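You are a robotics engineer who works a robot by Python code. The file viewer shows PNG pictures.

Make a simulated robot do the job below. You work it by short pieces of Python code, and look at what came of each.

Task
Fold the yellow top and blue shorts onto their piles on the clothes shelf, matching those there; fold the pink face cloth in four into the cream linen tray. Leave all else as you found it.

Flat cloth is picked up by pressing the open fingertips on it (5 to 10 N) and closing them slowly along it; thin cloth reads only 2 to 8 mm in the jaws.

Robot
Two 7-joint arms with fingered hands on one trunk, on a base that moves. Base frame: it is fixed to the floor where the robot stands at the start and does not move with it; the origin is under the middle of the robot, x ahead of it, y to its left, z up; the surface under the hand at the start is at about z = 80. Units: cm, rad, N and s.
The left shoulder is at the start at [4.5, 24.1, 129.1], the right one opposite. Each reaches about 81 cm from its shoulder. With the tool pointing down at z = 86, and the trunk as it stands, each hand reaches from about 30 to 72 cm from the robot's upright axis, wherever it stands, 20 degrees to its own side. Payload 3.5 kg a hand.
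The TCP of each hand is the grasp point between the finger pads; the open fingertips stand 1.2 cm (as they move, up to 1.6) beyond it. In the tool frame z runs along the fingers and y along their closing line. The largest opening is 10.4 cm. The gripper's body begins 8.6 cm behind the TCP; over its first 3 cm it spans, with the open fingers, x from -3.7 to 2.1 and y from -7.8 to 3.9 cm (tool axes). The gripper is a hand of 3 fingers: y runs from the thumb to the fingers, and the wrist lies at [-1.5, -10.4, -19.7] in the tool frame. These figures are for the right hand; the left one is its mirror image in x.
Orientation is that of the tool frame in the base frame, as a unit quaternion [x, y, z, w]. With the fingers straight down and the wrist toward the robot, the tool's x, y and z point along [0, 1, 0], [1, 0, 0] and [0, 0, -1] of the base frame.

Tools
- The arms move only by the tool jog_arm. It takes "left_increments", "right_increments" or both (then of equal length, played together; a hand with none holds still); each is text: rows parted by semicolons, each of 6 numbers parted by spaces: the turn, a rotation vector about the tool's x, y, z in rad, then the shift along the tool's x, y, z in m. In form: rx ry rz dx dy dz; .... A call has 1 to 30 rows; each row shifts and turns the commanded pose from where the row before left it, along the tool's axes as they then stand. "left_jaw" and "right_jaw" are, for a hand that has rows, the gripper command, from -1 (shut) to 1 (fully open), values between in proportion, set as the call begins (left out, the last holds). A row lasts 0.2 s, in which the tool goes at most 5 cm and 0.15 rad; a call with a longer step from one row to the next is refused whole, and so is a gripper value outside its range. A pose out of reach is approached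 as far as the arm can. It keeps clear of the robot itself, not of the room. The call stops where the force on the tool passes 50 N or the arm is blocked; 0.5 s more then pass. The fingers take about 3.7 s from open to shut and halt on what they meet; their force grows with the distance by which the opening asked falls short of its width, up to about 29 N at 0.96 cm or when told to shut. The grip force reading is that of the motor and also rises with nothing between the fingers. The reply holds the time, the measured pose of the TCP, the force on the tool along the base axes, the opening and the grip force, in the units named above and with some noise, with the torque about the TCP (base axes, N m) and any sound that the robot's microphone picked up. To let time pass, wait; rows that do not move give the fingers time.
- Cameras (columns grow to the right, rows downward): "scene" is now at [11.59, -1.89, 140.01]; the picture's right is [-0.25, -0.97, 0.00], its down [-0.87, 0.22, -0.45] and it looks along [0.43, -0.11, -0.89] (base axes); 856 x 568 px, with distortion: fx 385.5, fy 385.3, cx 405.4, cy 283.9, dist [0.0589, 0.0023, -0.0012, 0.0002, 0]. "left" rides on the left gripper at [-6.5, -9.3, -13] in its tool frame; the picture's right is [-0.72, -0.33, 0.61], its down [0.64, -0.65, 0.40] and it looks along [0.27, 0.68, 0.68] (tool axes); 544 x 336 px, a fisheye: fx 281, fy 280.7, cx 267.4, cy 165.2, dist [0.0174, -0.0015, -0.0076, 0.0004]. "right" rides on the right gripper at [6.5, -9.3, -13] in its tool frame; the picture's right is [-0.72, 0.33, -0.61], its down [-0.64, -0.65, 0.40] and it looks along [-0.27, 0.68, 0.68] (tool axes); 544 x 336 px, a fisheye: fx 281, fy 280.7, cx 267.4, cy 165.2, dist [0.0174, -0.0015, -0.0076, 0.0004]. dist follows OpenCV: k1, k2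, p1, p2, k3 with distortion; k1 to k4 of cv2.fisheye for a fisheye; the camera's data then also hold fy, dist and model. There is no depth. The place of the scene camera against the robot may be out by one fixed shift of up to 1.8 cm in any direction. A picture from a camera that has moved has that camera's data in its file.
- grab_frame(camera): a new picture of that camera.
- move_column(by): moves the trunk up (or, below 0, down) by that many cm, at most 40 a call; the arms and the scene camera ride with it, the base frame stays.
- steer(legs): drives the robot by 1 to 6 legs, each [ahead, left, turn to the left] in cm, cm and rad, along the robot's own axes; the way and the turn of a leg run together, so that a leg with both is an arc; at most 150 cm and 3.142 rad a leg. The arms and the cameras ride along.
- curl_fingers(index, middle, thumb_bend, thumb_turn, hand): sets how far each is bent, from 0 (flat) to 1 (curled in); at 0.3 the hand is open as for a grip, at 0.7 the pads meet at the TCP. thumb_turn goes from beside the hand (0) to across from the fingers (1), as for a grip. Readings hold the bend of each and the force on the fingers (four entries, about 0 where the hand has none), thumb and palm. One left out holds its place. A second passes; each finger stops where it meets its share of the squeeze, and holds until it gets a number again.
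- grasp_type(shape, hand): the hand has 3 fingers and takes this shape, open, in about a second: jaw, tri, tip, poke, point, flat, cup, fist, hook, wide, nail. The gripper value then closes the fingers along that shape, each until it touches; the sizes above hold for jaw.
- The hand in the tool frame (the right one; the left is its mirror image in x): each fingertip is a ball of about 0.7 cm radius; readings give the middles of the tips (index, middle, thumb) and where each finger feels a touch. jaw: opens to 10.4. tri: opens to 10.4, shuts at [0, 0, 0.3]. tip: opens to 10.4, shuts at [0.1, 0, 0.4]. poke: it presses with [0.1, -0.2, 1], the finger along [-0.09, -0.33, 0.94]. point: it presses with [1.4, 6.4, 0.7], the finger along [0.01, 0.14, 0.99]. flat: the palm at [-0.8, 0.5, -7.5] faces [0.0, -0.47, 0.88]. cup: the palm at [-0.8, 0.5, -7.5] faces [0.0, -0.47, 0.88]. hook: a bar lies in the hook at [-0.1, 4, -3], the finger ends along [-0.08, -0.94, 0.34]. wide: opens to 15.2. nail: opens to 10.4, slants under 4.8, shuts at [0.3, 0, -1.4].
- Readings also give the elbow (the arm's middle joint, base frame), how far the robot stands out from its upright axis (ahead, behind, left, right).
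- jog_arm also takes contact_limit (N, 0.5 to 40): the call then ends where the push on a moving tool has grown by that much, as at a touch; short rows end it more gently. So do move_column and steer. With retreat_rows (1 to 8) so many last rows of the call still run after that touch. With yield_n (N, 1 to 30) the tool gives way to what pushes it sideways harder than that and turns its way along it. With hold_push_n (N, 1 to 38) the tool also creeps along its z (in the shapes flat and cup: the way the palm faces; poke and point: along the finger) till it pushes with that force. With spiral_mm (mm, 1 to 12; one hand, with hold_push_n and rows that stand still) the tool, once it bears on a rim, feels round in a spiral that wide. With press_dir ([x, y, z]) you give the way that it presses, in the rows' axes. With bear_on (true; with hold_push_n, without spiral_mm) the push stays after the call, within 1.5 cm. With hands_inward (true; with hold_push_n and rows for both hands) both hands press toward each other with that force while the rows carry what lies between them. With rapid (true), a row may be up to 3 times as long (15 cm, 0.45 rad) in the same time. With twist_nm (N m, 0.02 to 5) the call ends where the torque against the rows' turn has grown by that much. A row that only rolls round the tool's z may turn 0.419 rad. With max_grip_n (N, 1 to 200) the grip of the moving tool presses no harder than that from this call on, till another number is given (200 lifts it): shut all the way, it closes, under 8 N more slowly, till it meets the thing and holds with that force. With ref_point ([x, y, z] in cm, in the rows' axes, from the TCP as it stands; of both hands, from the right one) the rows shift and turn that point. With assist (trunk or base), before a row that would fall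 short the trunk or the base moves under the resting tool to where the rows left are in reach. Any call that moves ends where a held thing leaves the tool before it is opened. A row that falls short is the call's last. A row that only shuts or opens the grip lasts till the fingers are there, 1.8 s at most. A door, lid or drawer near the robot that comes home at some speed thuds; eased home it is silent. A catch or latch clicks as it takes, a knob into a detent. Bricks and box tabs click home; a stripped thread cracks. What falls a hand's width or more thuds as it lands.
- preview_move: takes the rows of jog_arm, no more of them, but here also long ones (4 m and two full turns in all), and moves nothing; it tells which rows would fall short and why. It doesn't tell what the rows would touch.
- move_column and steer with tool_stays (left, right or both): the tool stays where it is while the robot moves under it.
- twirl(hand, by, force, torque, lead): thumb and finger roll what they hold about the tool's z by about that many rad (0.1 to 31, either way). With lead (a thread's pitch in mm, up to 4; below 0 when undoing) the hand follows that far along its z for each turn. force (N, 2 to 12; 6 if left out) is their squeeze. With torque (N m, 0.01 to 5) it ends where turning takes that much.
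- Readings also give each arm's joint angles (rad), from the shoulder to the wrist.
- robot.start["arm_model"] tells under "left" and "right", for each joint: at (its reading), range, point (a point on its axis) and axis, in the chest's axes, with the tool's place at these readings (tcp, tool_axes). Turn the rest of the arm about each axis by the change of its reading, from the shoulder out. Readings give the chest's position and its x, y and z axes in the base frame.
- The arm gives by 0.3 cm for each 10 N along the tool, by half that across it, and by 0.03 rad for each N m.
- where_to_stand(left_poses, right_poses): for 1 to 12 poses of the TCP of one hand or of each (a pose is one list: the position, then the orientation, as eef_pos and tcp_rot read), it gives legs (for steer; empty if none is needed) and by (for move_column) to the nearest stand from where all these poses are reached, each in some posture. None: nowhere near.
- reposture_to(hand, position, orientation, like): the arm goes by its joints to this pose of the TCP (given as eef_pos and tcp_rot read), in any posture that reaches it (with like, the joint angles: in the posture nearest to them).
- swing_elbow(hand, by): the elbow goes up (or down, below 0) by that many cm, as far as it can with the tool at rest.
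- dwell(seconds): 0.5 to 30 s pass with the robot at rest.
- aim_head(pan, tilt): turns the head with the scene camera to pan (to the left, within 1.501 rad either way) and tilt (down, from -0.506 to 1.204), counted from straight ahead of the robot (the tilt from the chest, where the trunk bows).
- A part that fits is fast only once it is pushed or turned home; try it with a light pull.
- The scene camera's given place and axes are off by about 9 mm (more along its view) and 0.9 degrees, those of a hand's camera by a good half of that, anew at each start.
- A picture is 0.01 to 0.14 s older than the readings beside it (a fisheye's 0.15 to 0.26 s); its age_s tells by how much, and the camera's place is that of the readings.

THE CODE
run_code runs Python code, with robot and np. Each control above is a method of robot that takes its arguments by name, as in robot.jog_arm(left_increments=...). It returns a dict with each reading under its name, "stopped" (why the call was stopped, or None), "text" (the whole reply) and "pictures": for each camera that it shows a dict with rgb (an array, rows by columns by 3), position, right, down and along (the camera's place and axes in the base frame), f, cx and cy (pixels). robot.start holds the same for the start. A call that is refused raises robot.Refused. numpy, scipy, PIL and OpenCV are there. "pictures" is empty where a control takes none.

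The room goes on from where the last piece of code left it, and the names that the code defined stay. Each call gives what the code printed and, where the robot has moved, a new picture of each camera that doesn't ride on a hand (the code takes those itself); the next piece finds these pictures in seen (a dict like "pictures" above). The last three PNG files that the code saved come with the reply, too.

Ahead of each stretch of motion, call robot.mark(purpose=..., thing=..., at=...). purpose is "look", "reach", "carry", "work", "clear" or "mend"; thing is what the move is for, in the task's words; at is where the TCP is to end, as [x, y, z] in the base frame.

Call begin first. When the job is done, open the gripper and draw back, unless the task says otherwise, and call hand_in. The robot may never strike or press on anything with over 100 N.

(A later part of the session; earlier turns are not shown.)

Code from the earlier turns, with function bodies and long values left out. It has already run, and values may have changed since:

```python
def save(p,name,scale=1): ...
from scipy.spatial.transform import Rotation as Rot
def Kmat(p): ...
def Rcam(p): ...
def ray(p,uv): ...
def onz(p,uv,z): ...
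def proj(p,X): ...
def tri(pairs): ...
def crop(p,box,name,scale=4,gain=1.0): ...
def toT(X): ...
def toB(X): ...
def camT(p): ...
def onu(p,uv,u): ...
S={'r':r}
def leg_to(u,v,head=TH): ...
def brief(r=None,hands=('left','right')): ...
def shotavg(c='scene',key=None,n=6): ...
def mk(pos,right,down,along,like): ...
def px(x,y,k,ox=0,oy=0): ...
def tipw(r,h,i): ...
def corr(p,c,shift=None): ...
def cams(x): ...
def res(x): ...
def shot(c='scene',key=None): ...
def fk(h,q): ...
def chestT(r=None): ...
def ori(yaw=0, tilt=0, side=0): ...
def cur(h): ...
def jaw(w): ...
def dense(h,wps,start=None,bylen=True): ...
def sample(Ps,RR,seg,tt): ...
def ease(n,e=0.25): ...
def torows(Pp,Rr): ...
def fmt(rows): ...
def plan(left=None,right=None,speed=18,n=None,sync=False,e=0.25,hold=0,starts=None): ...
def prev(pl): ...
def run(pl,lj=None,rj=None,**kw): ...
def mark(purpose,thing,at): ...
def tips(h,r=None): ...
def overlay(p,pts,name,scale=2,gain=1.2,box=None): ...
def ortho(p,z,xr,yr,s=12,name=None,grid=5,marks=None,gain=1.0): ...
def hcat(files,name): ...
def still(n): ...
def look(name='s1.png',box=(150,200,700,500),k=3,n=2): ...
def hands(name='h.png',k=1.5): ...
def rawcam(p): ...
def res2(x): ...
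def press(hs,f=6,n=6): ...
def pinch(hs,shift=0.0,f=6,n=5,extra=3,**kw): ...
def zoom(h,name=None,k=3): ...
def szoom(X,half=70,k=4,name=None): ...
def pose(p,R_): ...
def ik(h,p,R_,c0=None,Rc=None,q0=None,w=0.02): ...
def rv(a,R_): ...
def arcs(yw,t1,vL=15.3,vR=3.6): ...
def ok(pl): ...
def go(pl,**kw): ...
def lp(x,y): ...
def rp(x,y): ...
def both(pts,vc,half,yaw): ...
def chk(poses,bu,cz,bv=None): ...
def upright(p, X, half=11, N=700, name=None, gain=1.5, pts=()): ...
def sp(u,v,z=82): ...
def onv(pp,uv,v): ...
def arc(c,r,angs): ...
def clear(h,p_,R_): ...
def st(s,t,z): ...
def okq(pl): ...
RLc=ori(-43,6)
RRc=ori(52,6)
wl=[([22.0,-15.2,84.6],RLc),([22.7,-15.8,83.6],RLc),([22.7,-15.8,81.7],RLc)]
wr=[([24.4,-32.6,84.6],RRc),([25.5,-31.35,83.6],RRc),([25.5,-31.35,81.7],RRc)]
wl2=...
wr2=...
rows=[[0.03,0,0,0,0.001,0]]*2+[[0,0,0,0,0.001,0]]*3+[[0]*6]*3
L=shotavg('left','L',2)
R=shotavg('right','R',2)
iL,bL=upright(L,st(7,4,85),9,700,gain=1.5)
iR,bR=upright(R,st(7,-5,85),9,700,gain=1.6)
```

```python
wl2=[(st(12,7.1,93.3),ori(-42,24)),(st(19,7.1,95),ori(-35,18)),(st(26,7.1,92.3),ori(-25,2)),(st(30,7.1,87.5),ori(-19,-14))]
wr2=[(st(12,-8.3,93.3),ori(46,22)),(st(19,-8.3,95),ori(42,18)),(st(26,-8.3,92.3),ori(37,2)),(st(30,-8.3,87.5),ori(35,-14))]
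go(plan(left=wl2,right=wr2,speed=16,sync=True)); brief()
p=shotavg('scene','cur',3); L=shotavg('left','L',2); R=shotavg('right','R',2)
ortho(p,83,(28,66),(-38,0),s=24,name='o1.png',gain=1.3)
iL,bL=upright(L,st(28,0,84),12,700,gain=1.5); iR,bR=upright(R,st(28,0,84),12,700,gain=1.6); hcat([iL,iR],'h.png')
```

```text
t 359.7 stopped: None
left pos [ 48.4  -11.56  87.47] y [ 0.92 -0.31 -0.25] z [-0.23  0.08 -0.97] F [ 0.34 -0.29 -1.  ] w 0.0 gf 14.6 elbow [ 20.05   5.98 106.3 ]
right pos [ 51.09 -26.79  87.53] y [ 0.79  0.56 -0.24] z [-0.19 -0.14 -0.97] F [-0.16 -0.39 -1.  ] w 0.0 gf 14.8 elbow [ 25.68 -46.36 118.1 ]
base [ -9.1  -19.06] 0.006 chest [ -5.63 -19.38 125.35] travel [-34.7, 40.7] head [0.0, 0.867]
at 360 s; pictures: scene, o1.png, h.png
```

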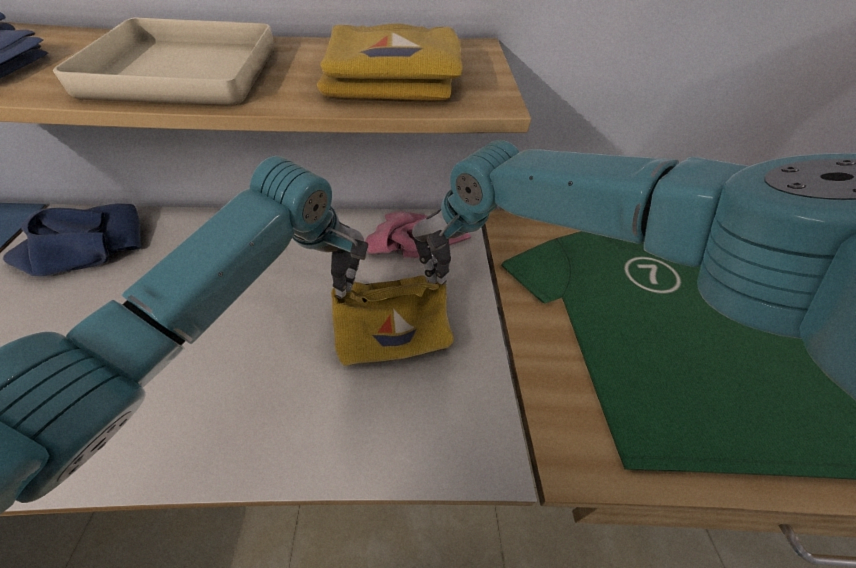

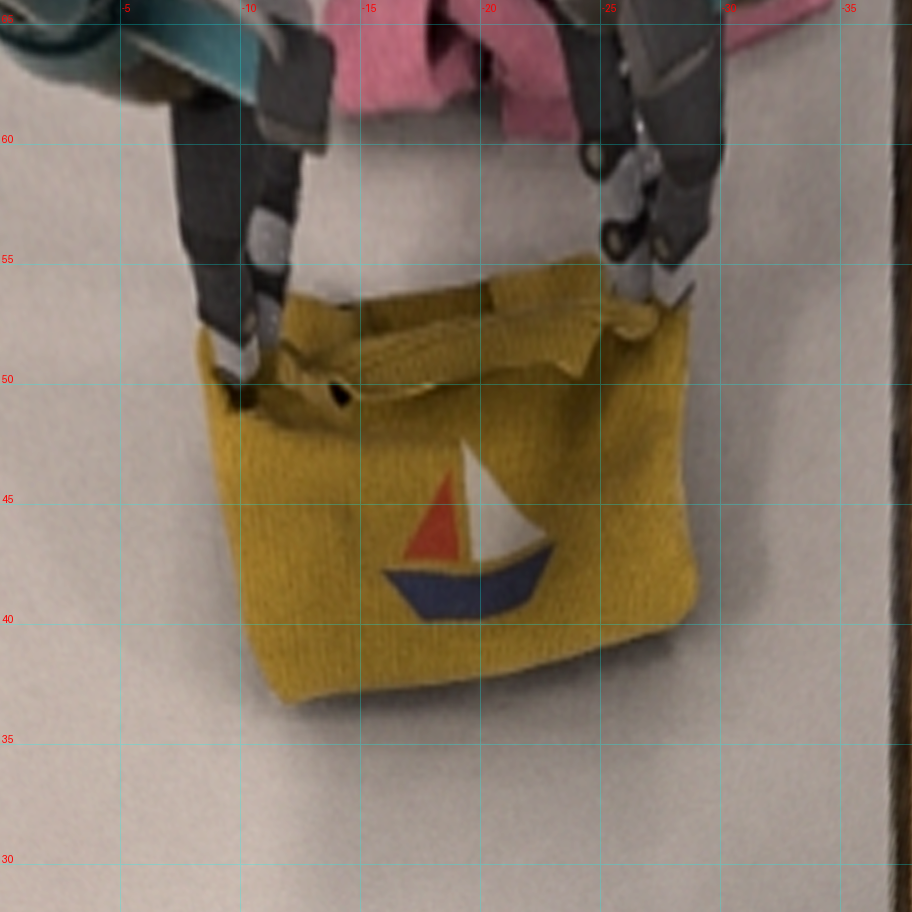

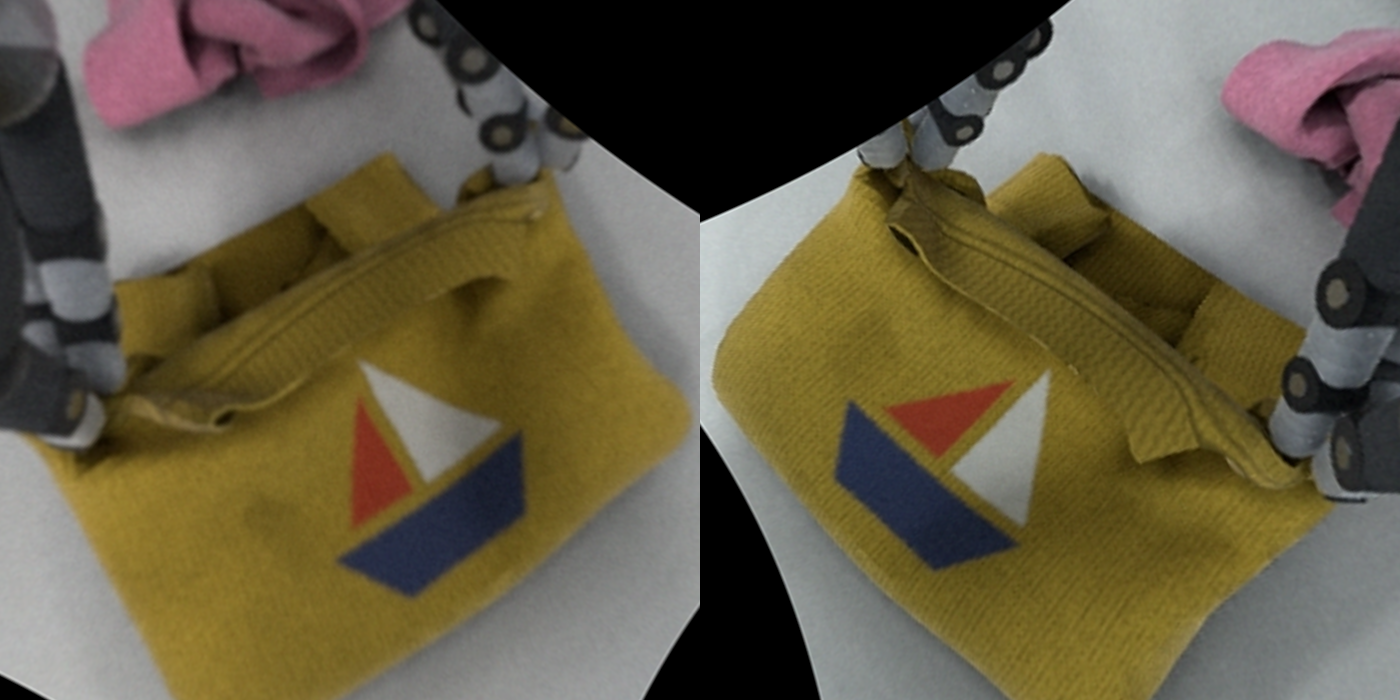

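```python
RLe=ori(-19,-16); RRe=ori(35,-16)
go(plan(left=[(st(30.7,7.1,83.9),RLe)],right=[(st(30.7,-8.1,83.7),RRe)],speed=8,sync=True))
wl=[(st(31.3,6.6,83.7),RLe),(st(35,5.4,83.5),ori(-21,-10)),(st(36,5.6,86),ori(-23,-2))]
wr=[(st(31.3,-7.6,83.5),RRe),(st(35,-6.2,83.3),ori(37,-10)),(st(36,-6.4,86),ori(39,-2))]
pl=plan(left=wl,right=wr,speed=6.5,sync=True); print(okq(pl))
p=shotavg('scene','cur',3); L=shotavg('left','L',2); R=shotavg('right','R',2)
ortho(p,83,(28,66),(-38,0),s=24,name='o1.png',gain=1.3)
iL,bL=upright(L,st(28,0,84),12,700,gain=1.5); iR,bR=upright(R,st(28,0,84),12,700,gain=1.6); hcat([iL,iR],'h.png')
```

```text
right hand would fall short: row 3, 4 (row 3: the arm is stretched; short by 1.7 cm and 0.035 rad; another pos
at 361 s; pictures: scene, o1.png, h.png
```

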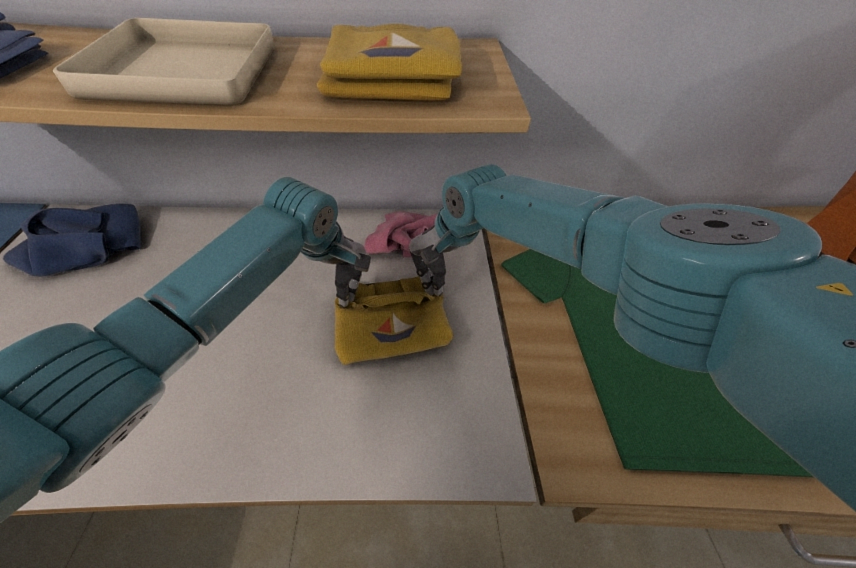

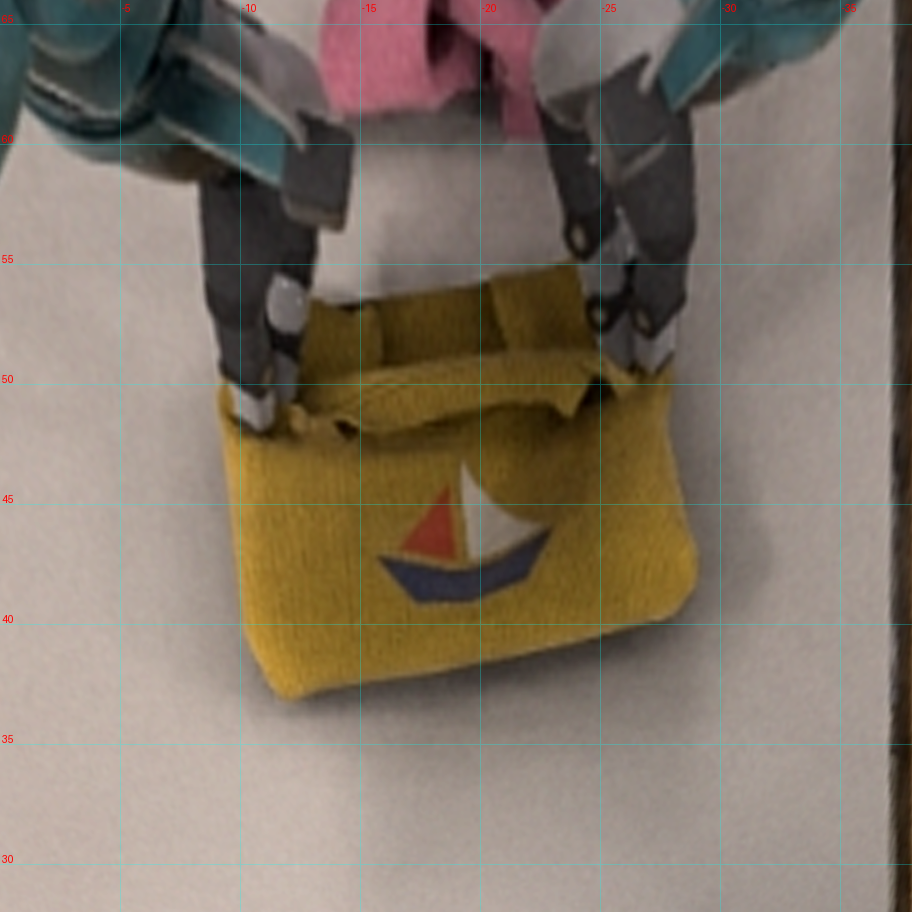

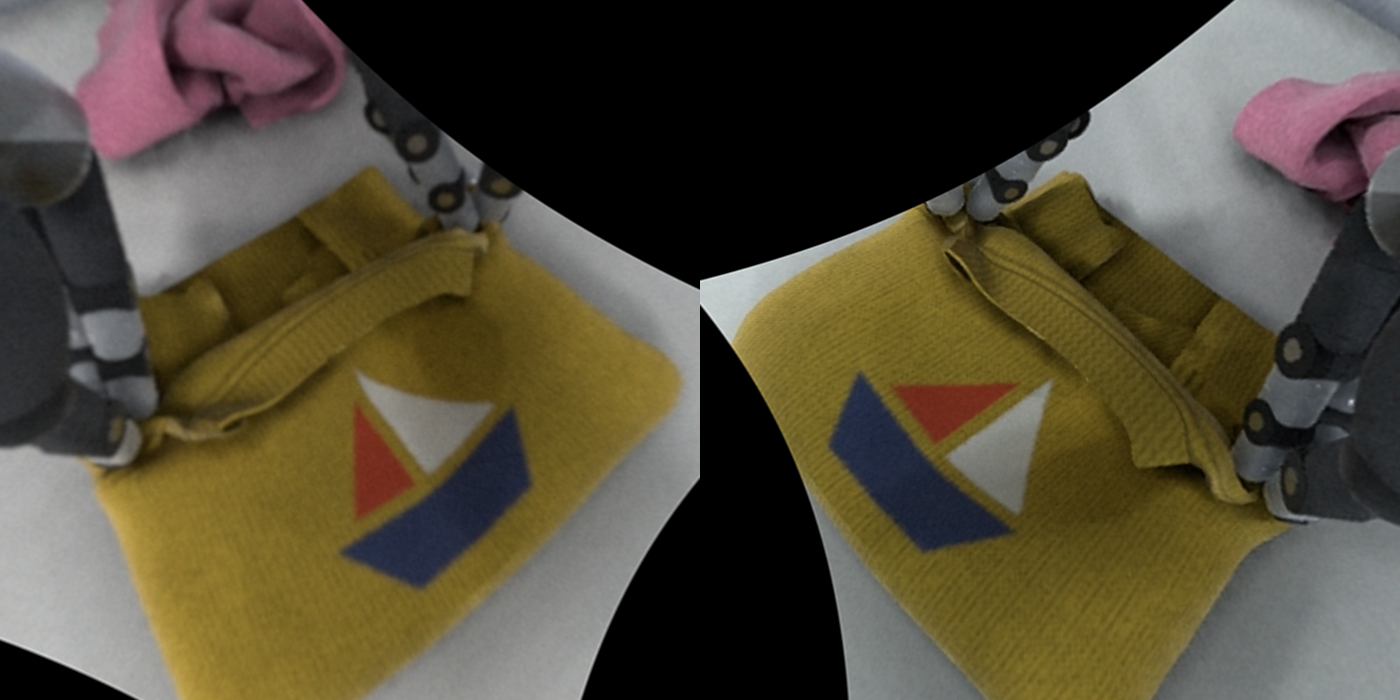

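```python
wl=[(st(31.3,6.8,83.7),ori(-19,-13)),(st(34.6,5.6,83.3),ori(-21,-2)),(st(35.3,5.8,86),ori(-23,5))]
wr=[(st(31.3,-7.8,83.5),ori(35,-13)),(st(34.6,-6.5,83.1),ori(37,-2)),(st(35.3,-6.7,86),ori(39,5))]
pl=plan(left=wl,right=wr,speed=7.5,sync=True); print(len(pl['left']))
mark('clear','yellow top',st(35.3,-6.7,86))
go(pl,lj=jaw(2),rj=jaw(2)); brief()
p=shotavg('scene','cur',3); L=shotavg('left','L',2); R=shotavg('right','R',2)
ortho(p,83,(28,66),(-38,0),s=24,name='o1.png',gain=1.3)
iL,bL=upright(L,st(30,0,83),11,700,gain=1.5); iR,bR=upright(R,st(30,0,83),11,700,gain=1.6); hcat([iL,iR],'h.png')
```

```text
10
t 363.8 stopped: None
left pos [ 53.97 -12.06  85.93] y [ 0.92 -0.39  0.08] z [ 0.07 -0.04 -1.  ] F [ 0.76 -0.77 -0.5 ] w 2.18 gf 0.2 elbow [ 18.68   6.92 104.7 ]
right pos [ 56.03 -24.47  86.01] y [0.77 0.63 0.08] z [ 0.07  0.05 -1.  ] F [-0.34  0.29 -1.9 ] w 2.11 gf 0.0 elbow [ 24.76 -45.99 114.9 ]
base [ -9.1  -19.06] 0.006 chest [ -5.62 -19.35 125.35] travel [-34.7, 40.7] head [0.0, 0.867]
at 364 s; pictures: scene, o1.png, h.png
```

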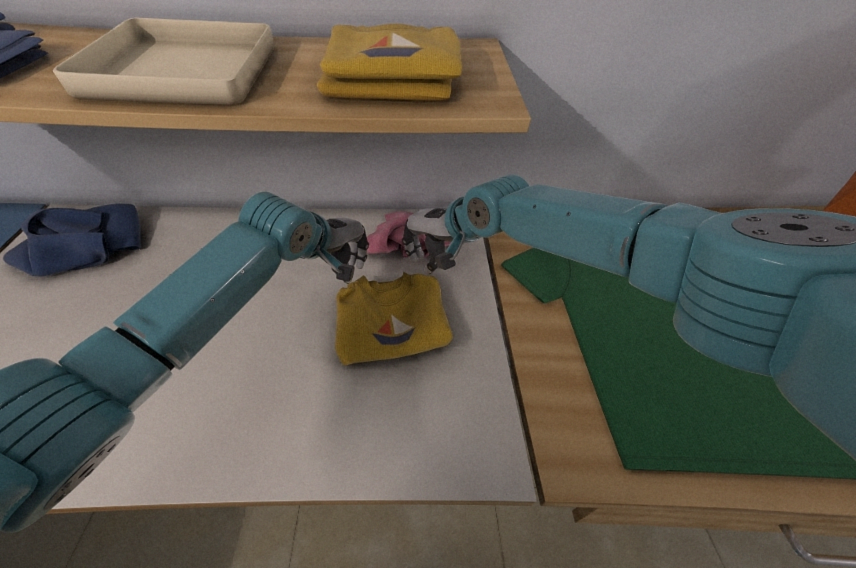

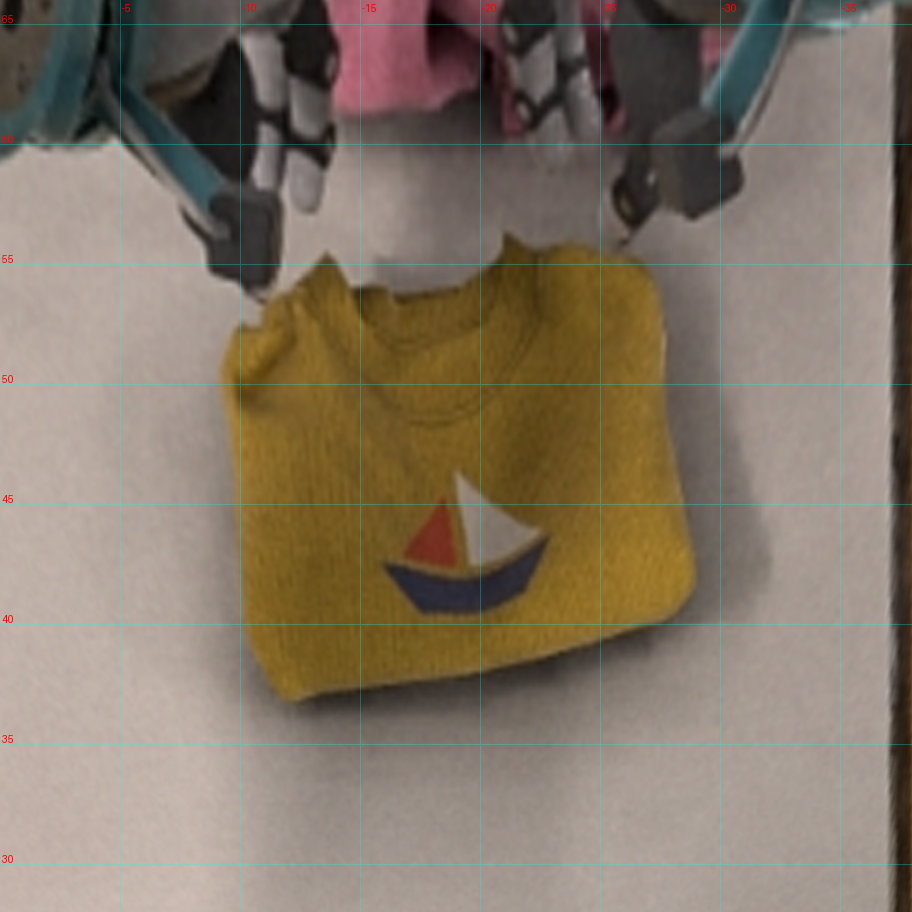

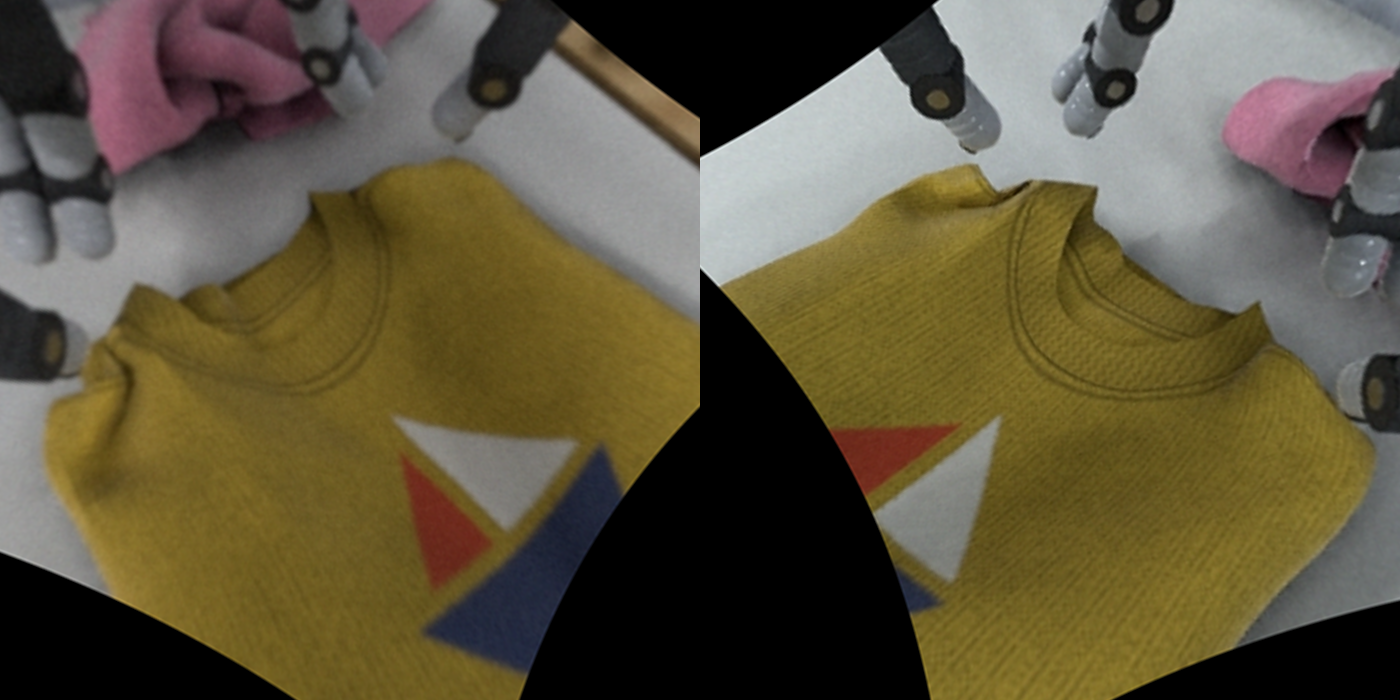

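```python
def chk2(poses,cu,cv,cz,pitch=0.0):
    Rc=Rot.from_euler('y',pitch).as_matrix(); out=[]
    for h,p_,R_ in poses:
        q,e,pts=ik(h,p_,R_,np.array([cu,cv,cz]),Rc,q0=[0.5,0.6,-0.6,1.3,0.2,-0.5,0.2]); out.append(round(e,1))
    return out
for yaw in (55,62,70,78):
    for a in (0,12):
        poses=[('left',[67,-12.3,121.3],rv(a,ori(-yaw,42))),('right',[67,-26.1,121.3],rv(a,ori(yaw,42)))]
        print(yaw,a,[chk2(poses,-1.8,-19.2,cz) for cz in (140,145,150)],[chk2(poses,0.2,-19.2,cz) for cz in (140,145)])
for yaw in (55,62,70,78):
    poses=[('left',st(30,9,82),ori(9.5-yaw,42)),('right',st(30,-10,82),ori(9.5+yaw,42))]
    print('table',yaw,chk2(poses,-5.6,-19.3,125.3,0.092),chk2(poses,1.5,-19.3,125.3,0.092))
```

```text
55 0 [[0.0, 0.0], [0.0, 0.0], [1.3, 1.3]] [[0.0, 0.0], [0.0, 0.0]]
55 12 [[0.0, 0.0], [0.0, 0.0], [1.0, 1.0]] [[0.0, 0.0], [0.0, 0.0]]
62 0 [[0.9, 0.9], [1.8, 1.8], [3.1, 3.1]] [[0.0, 0.0], [0.2, 0.2]]
62 12 [[0.1, 0.1], [1.2, 1.2], [2.6, 2.6]] [[0.0, 0.0], [0.0, 0.0]]
70 0 [[3.1, 3.1], [4.0, 4.0], [5.2, 5.2]] [[1.5, 1.5], [2.4, 2.4]]
70 12 [[2.2, 2.2], [3.2, 3.2], [4.5, 4.5]] [[0.6, 0.6], [1.6, 1.6]]
78 0 [[5.4, 5.4], [6.2, 6.2], [7.4, 7.4]] [[3.8, 3.8], [4.7, 4.7]]
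78 12 [[4.3, 4.3], [5.2, 5.2], [6.4, 6.4]] [[2.7, 2.7], [3.7, 3.7]]
table 55 [0.0, 0.8] [0.0, 0.0]
table 62 [0.0, 2.5] [0.0, 0.0]
table 70 [0.0, 4.4] [0.0, 0.0]
table 78 [0.0, 6.4] [0.0, 1.7]
at 364 s; pictures: none, as the robot has not moved
```

```python
RLs=ori(9.5-61,42); RRs=ori(9.5+59,42)
mark('reach','yellow top',[49,-31.5,85])
wl=[([49,-7,87.5],ori(-38,25)),([37.8,-5.3,85.5],RLs)]
wr=[([52,-29.5,87.5],ori(54,25)),([41.8,-32.3,85.5],RRs)]
go(plan(left=wl,right=wr,speed=18,sync=True),lj=jaw(5.6),rj=jaw(5.6))
S['r']=robot.steer(legs=[leg_to(-2.1,-19.2)]); brief()
p=shotavg('scene','cur',3); L=shotavg('left','L',3); R=shotavg('right','R',3)
ortho(p,83,(28,66),(-38,0),s=24,name='o1.png',gain=1.3)
iL,bL=upright(L,[47,-10,82],8,800,gain=1.5); iR,bR=upright(R,[49,-27.5,82],8,800,gain=1.6); hcat([iL,iR],'h.png')
```

```text
t 367.4 stopped: None
left pos [44.86 -5.71 85.44] y [ 0.46 -0.58  0.67] z [ 0.42 -0.53 -0.74] F [0.97 0.52 0.7 ] w 5.46 gf 0.1 elbow [ 7.16 20.29 99.6 ]
right pos [ 48.68 -32.71  85.45] y [0.28 0.69 0.67] z [ 0.25  0.62 -0.74] F [ 1.38 -0.18 -1.1 ] w 5.46 gf 0.1 elbow [ 16.83 -59.33 103.1 ]
base [ -2.16 -19.45] -0.005 chest [  1.4  -19.59 125.32] travel [-34.7, 40.7] head [0.0, 0.867]
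at 367 s; pictures: scene, o1.png, h.png
```

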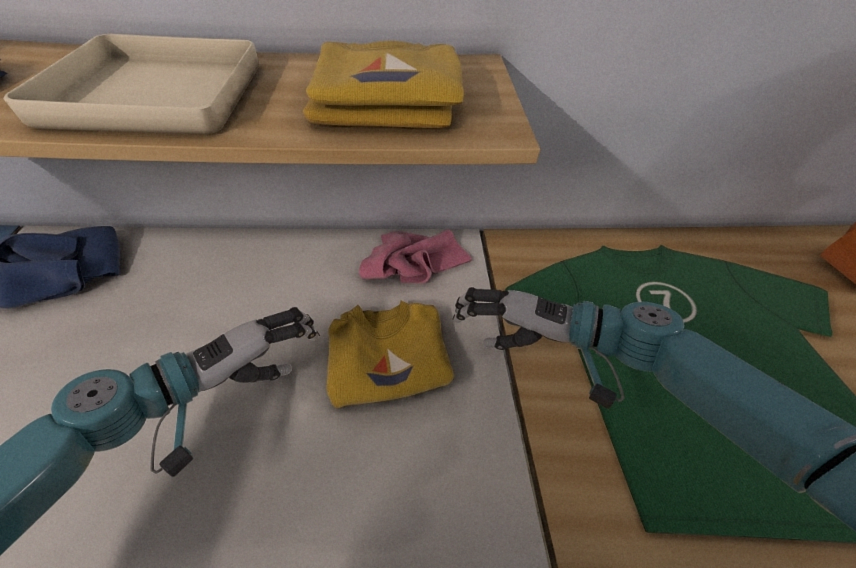

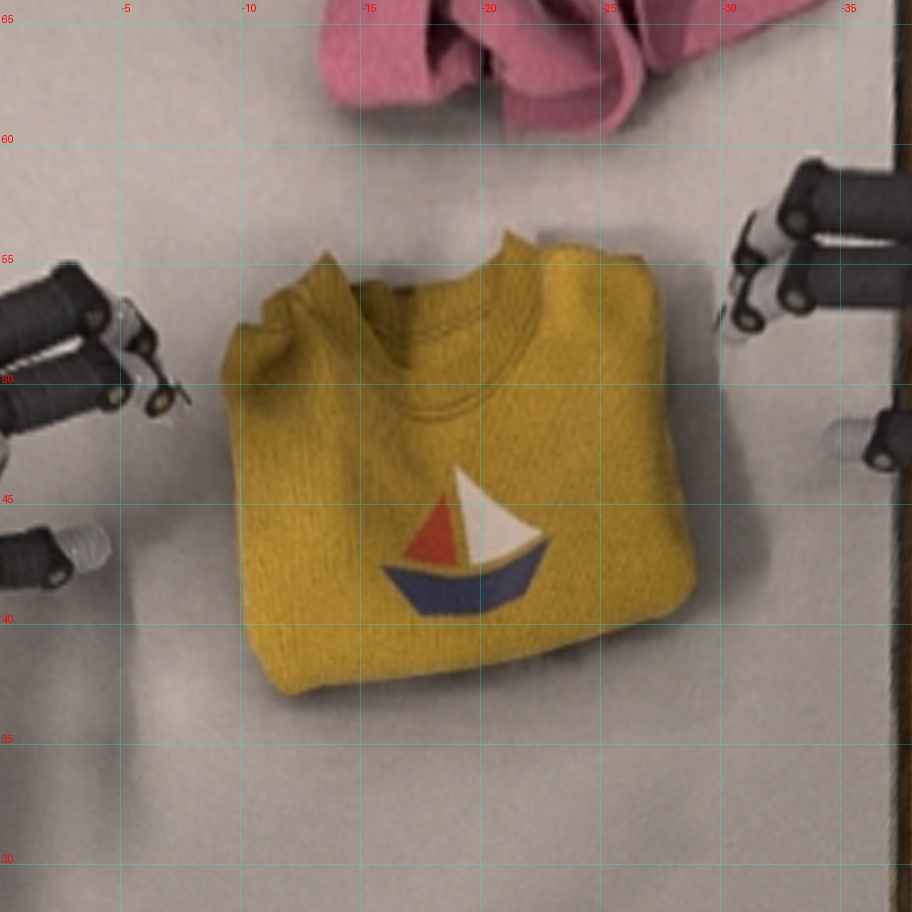

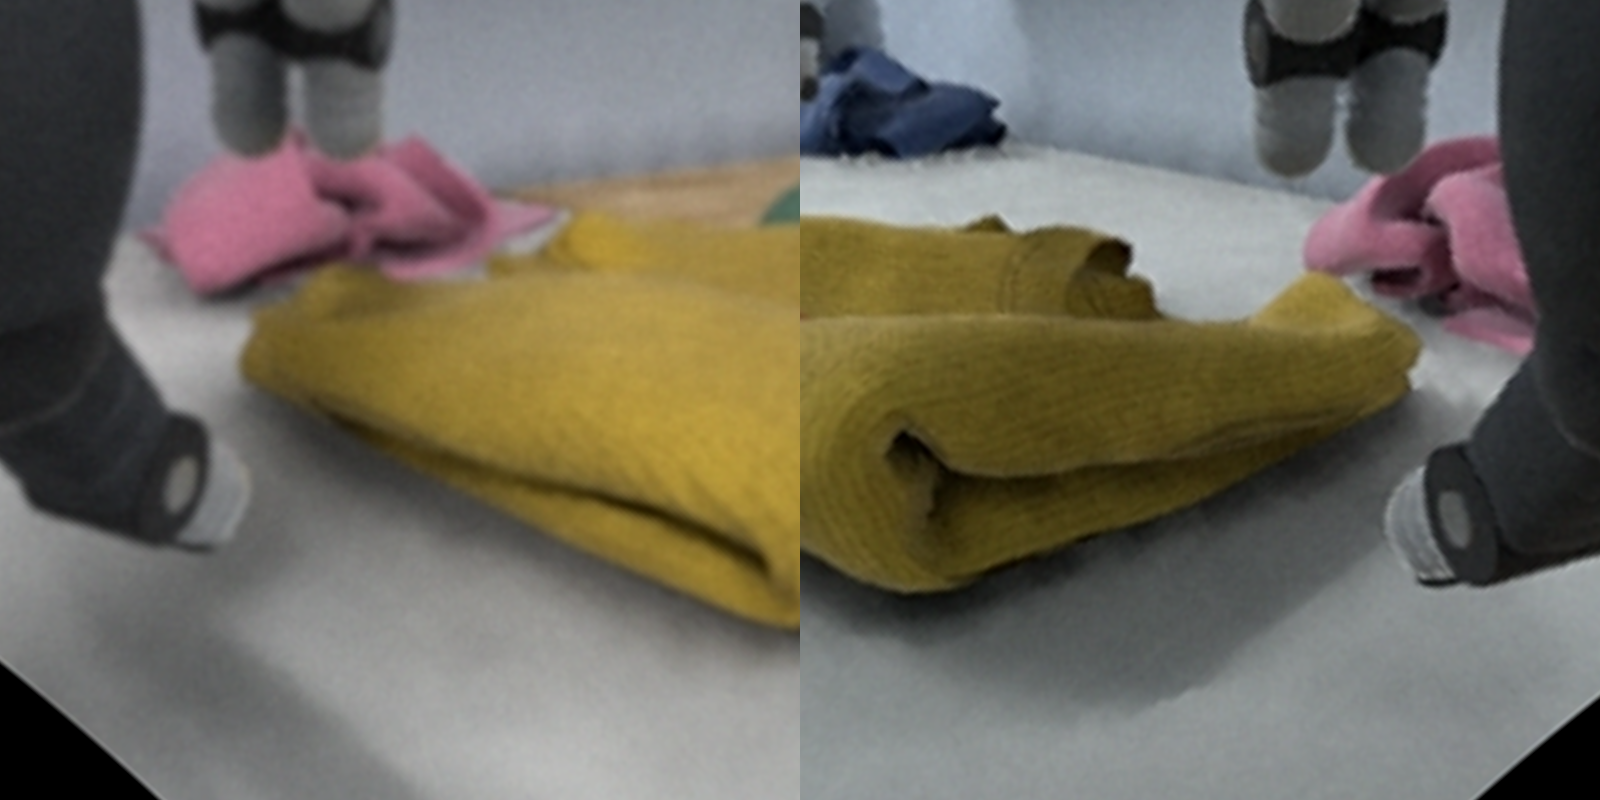

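```python
hL=np.array([0.62,-0.78,0]); hR=np.array([0.37,0.93,0])
fL=np.array([48.6,-12.15,81.8]); fR=np.array([50.85,-24.8,81.8])
sL=fL-2.3*hL+[0,0,2.1]; sR=fR-2.3*hR+[0,0,2.1]
mark('reach','yellow top',fR)
go(plan(left=[(sL-1.5*hL+[0,0,0.5],RLs),(sL,RLs)],right=[(sR-1.5*hR+[0,0,0.5],RRs),(sR,RRs)],speed=8),lj=jaw(6.4),rj=jaw(6.4)); brief(); print(tips('left'),tips('right'))
L=shotavg('left','L',2); R=shotavg('right','R',2)
iL,bL=upright(L,[47.5,-10.5,82.5],6,600,gain=1.5); iR,bR=upright(R,[50,-27,82.5],6,600,gain=1.6); hcat([iL,iR],'h.png')
```

```text
t 368.8 stopped: None
left pos [ 47.13 -10.38  83.94] y [ 0.46 -0.58  0.67] z [ 0.42 -0.53 -0.74] F [ 0.98 -0.78 -0.7 ] w 6.12 gf 0.1 elbow [ 9.94 16.8  98.2 ]
right pos [ 50.   -26.89  83.93] y [0.27 0.69 0.67] z [ 0.25  0.62 -0.74] F [ 0.7  0.4 -1.5] w 6.32 gf 0.1 elbow [ 18.94 -55.07 101.8 ]
base [ -2.13 -19.44] -0.005 chest [  1.36 -19.58 125.33] travel [-34.7, 40.7] head [0.0, 0.867]
[[ 48.6  -13.15  86.27]
 [ 49.99 -12.07  86.24]
 [ 45.52  -8.28  81.12]] [[ 50.56 -23.7   86.25]
 [ 52.23 -24.35  86.22]
 [ 48.97 -29.49  81.03]]
at 369 s; pictures: scene, h.png
```

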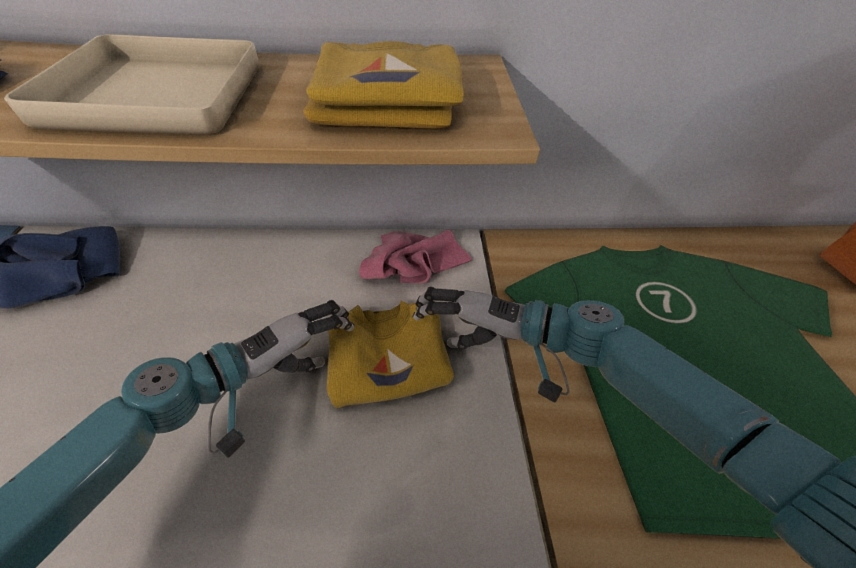

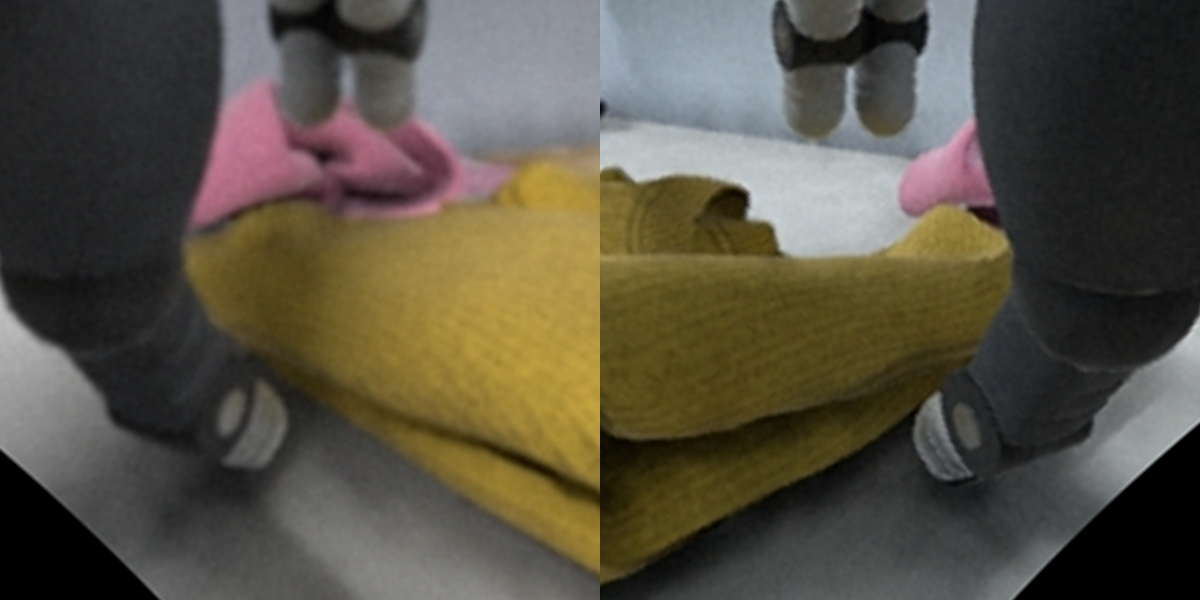

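```python
go(plan(left=[(fL,RLs)],right=[(fR,RRs)],n=11,e=0,hold=3),lj=-1,rj=-1,max_grip_n=15); brief(); print(tips('left'),tips('right'))
mark('carry','yellow top',[67,-26,121.5])
go(plan(left=[(fL+[-0.3,0.15,4.2],RLs)],right=[(fR+[-0.3,-0.25,4.2],RRs)],speed=8)); brief()
p=shotavg('scene','cur',2); L=shotavg('left','L',2); R=shotavg('right','R',2)
ortho(p,85,(28,66),(-38,0),s=20,name='o1.png',gain=1.3)
iL,bL=upright(L,[46.5,-12,84.5],8,700,gain=1.5); iR,bR=upright(R,[48.5,-25,84.5],8,700,gain=1.6); hcat([iL,iR],'h.png')
```

```text
t 372.0 stopped: None
left pos [ 48.6  -12.08  81.95] y [ 0.47 -0.58  0.67] z [ 0.42 -0.52 -0.74] F [ 1.12 -0.07  3.2 ] w 0.0 gf 15.4 elbow [11.37 13.93 97.5 ]
right pos [ 50.83 -24.91  82.09] y [0.27 0.69 0.67] z [ 0.24  0.63 -0.74] F [ 0.69 -0.36  3.8 ] w 0.0 gf 14.8 elbow [ 20.31 -51.89 101.5 ]
base [ -2.12 -19.45] -0.005 chest [  1.3  -19.6  125.33] travel [-34.7, 40.7] head [0.0, 0.867]
[[ 48.8  -13.03  82.03]
 [ 49.95 -12.03  82.14]
 [ 48.37 -11.59  80.97]] [[ 50.21 -23.99  82.  ]
 [ 52.29 -24.78  81.86]
 [ 50.5  -25.56  80.94]]
t 373.8 stopped: None
left pos [ 48.3  -12.01  85.81] y [ 0.46 -0.58  0.67] z [ 0.42 -0.52 -0.74] F [ 1.97 -0.8  -0.2 ] w 0.0 gf 15.0 elbow [11.77 17.35 98.9 ]
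right pos [ 50.47 -24.92  85.71] y [0.27 0.69 0.67] z [ 0.25  0.62 -0.74] F [ 2.08  0.23 -2.2 ] w 0.0 gf 14.7 elbow [ 19.57 -55.02 102.3 ]
base [ -2.13 -19.44] -0.005 chest [  1.38 -19.59 125.29] travel [-34.7, 40.7] head [0.0, 0.867]
at 374 s; pictures: scene, o1.png, h.png
```

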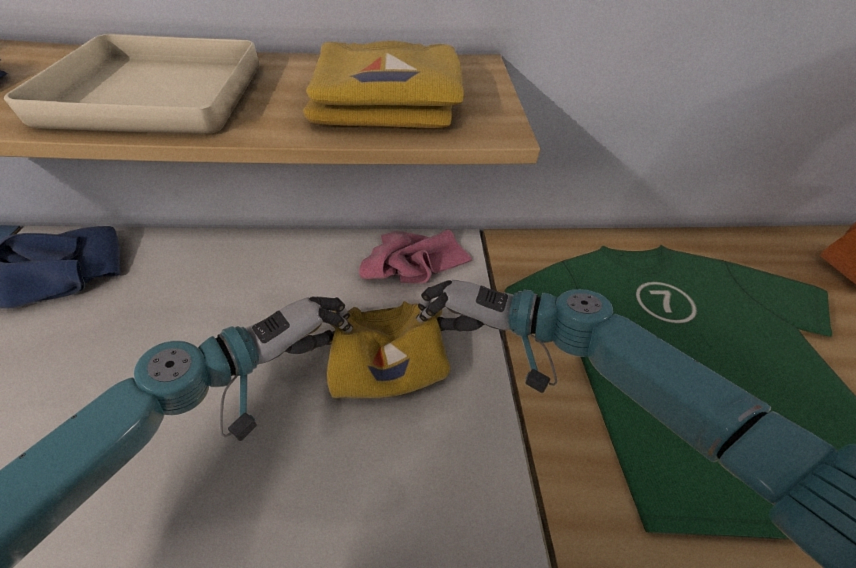

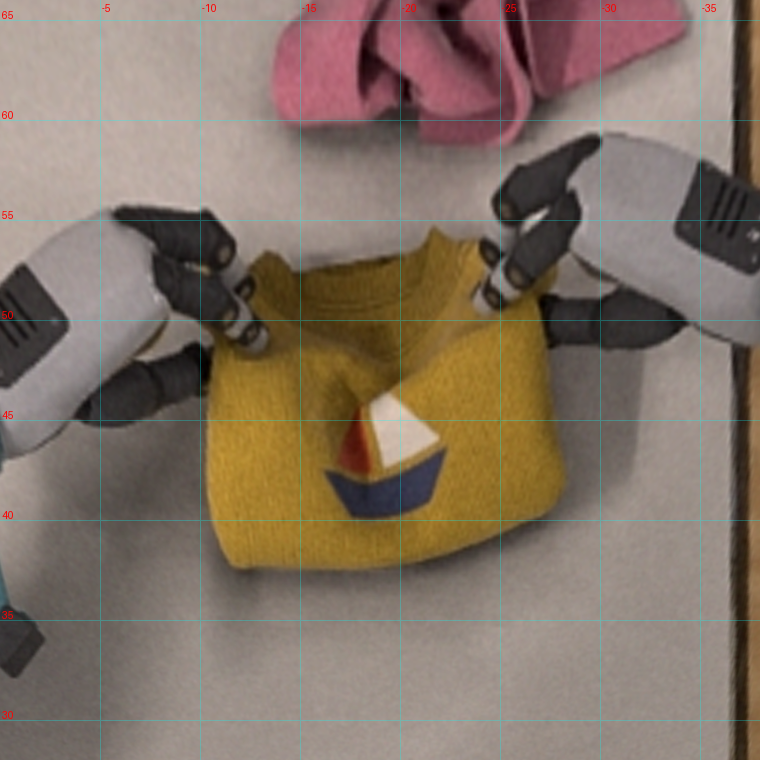

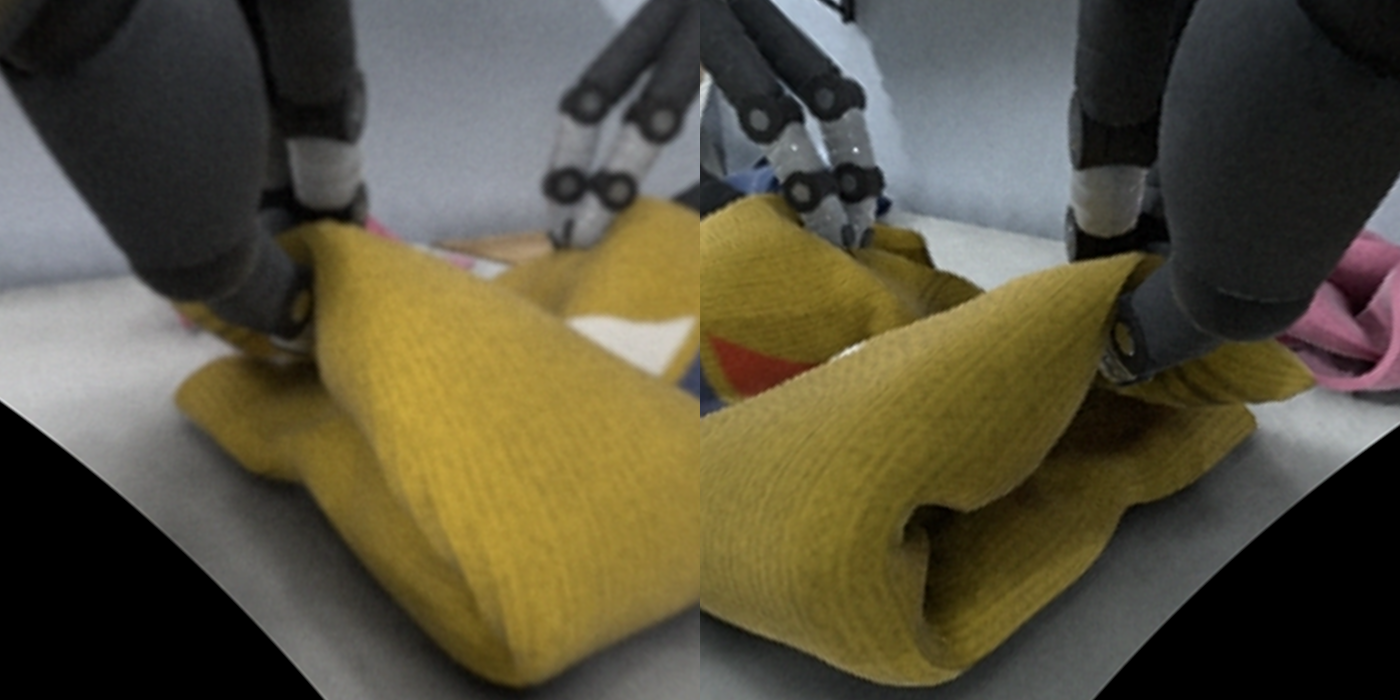

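```python
RLv=ori(-68,6); RRv=ori(83,6)
mark('mend','yellow top',[50.4,-24.7,81.6])
go(plan(left=[([48.35,-11.6,83.0],RLs)],right=[([50.5,-25.4,83.0],RRs)],speed=8))
wl=[([48.3,-11.8,83.2],ori(-56,36)),([48.4,-12.3,82.6],ori(-64,18)),([48.45,-12.3,81.9],RLv)]
wr=[([50.4,-25.2,83.2],ori(73,36)),([50.4,-24.7,82.6],ori(80,18)),([50.4,-24.7,81.9],RRv)]
go(plan(left=wl,right=wr,speed=12,sync=True),lj=jaw(3.6),rj=jaw(3.6))
press(['left','right'],7,7); brief(); print(tips('left'),tips('right'))
p=shotavg('scene','cur',2); L=shotavg('left','L',2); R=shotavg('right','R',2)
ortho(p,83,(28,66),(-38,0),s=20,name='o1.png',gain=1.3)
iL,bL=upright(L,[48,-12,82],6,700,gain=1.5); iR,bR=upright(R,[50,-25,82],6,700,gain=1.6); hcat([iL,iR],'h.png')
```

```text
t 380.1 stopped: None
left pos [ 48.6  -12.46  81.65] y [ 0.37 -0.92  0.12] z [ 0.05 -0.11 -0.99] F [ 3.15 -1.28  6.4 ] w 3.04 gf 0.8 elbow [ 23.22  16.22 105.4 ]
right pos [ 50.43 -24.65  81.53] y [0.11 0.99 0.11] z [ 0.02  0.11 -0.99] F [ 0.38 -0.38  6.1 ] w 3.39 gf 0.0 elbow [ 27.98 -51.03 109.3 ]
base [ -2.13 -19.44] -0.005 chest [  1.24 -19.6  125.35] travel [-34.7, 40.7] head [0.0, 0.867]
[[ 48.79 -14.64  81.58]
 [ 50.39 -13.91  81.51]
 [ 47.77 -10.56  81.13]] [[ 50.12 -22.09  81.39]
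 [ 51.79 -22.2   81.41]
 [ 50.2  -27.1   81.  ]]
at 380 s; pictures: scene, o1.png, h.png
```

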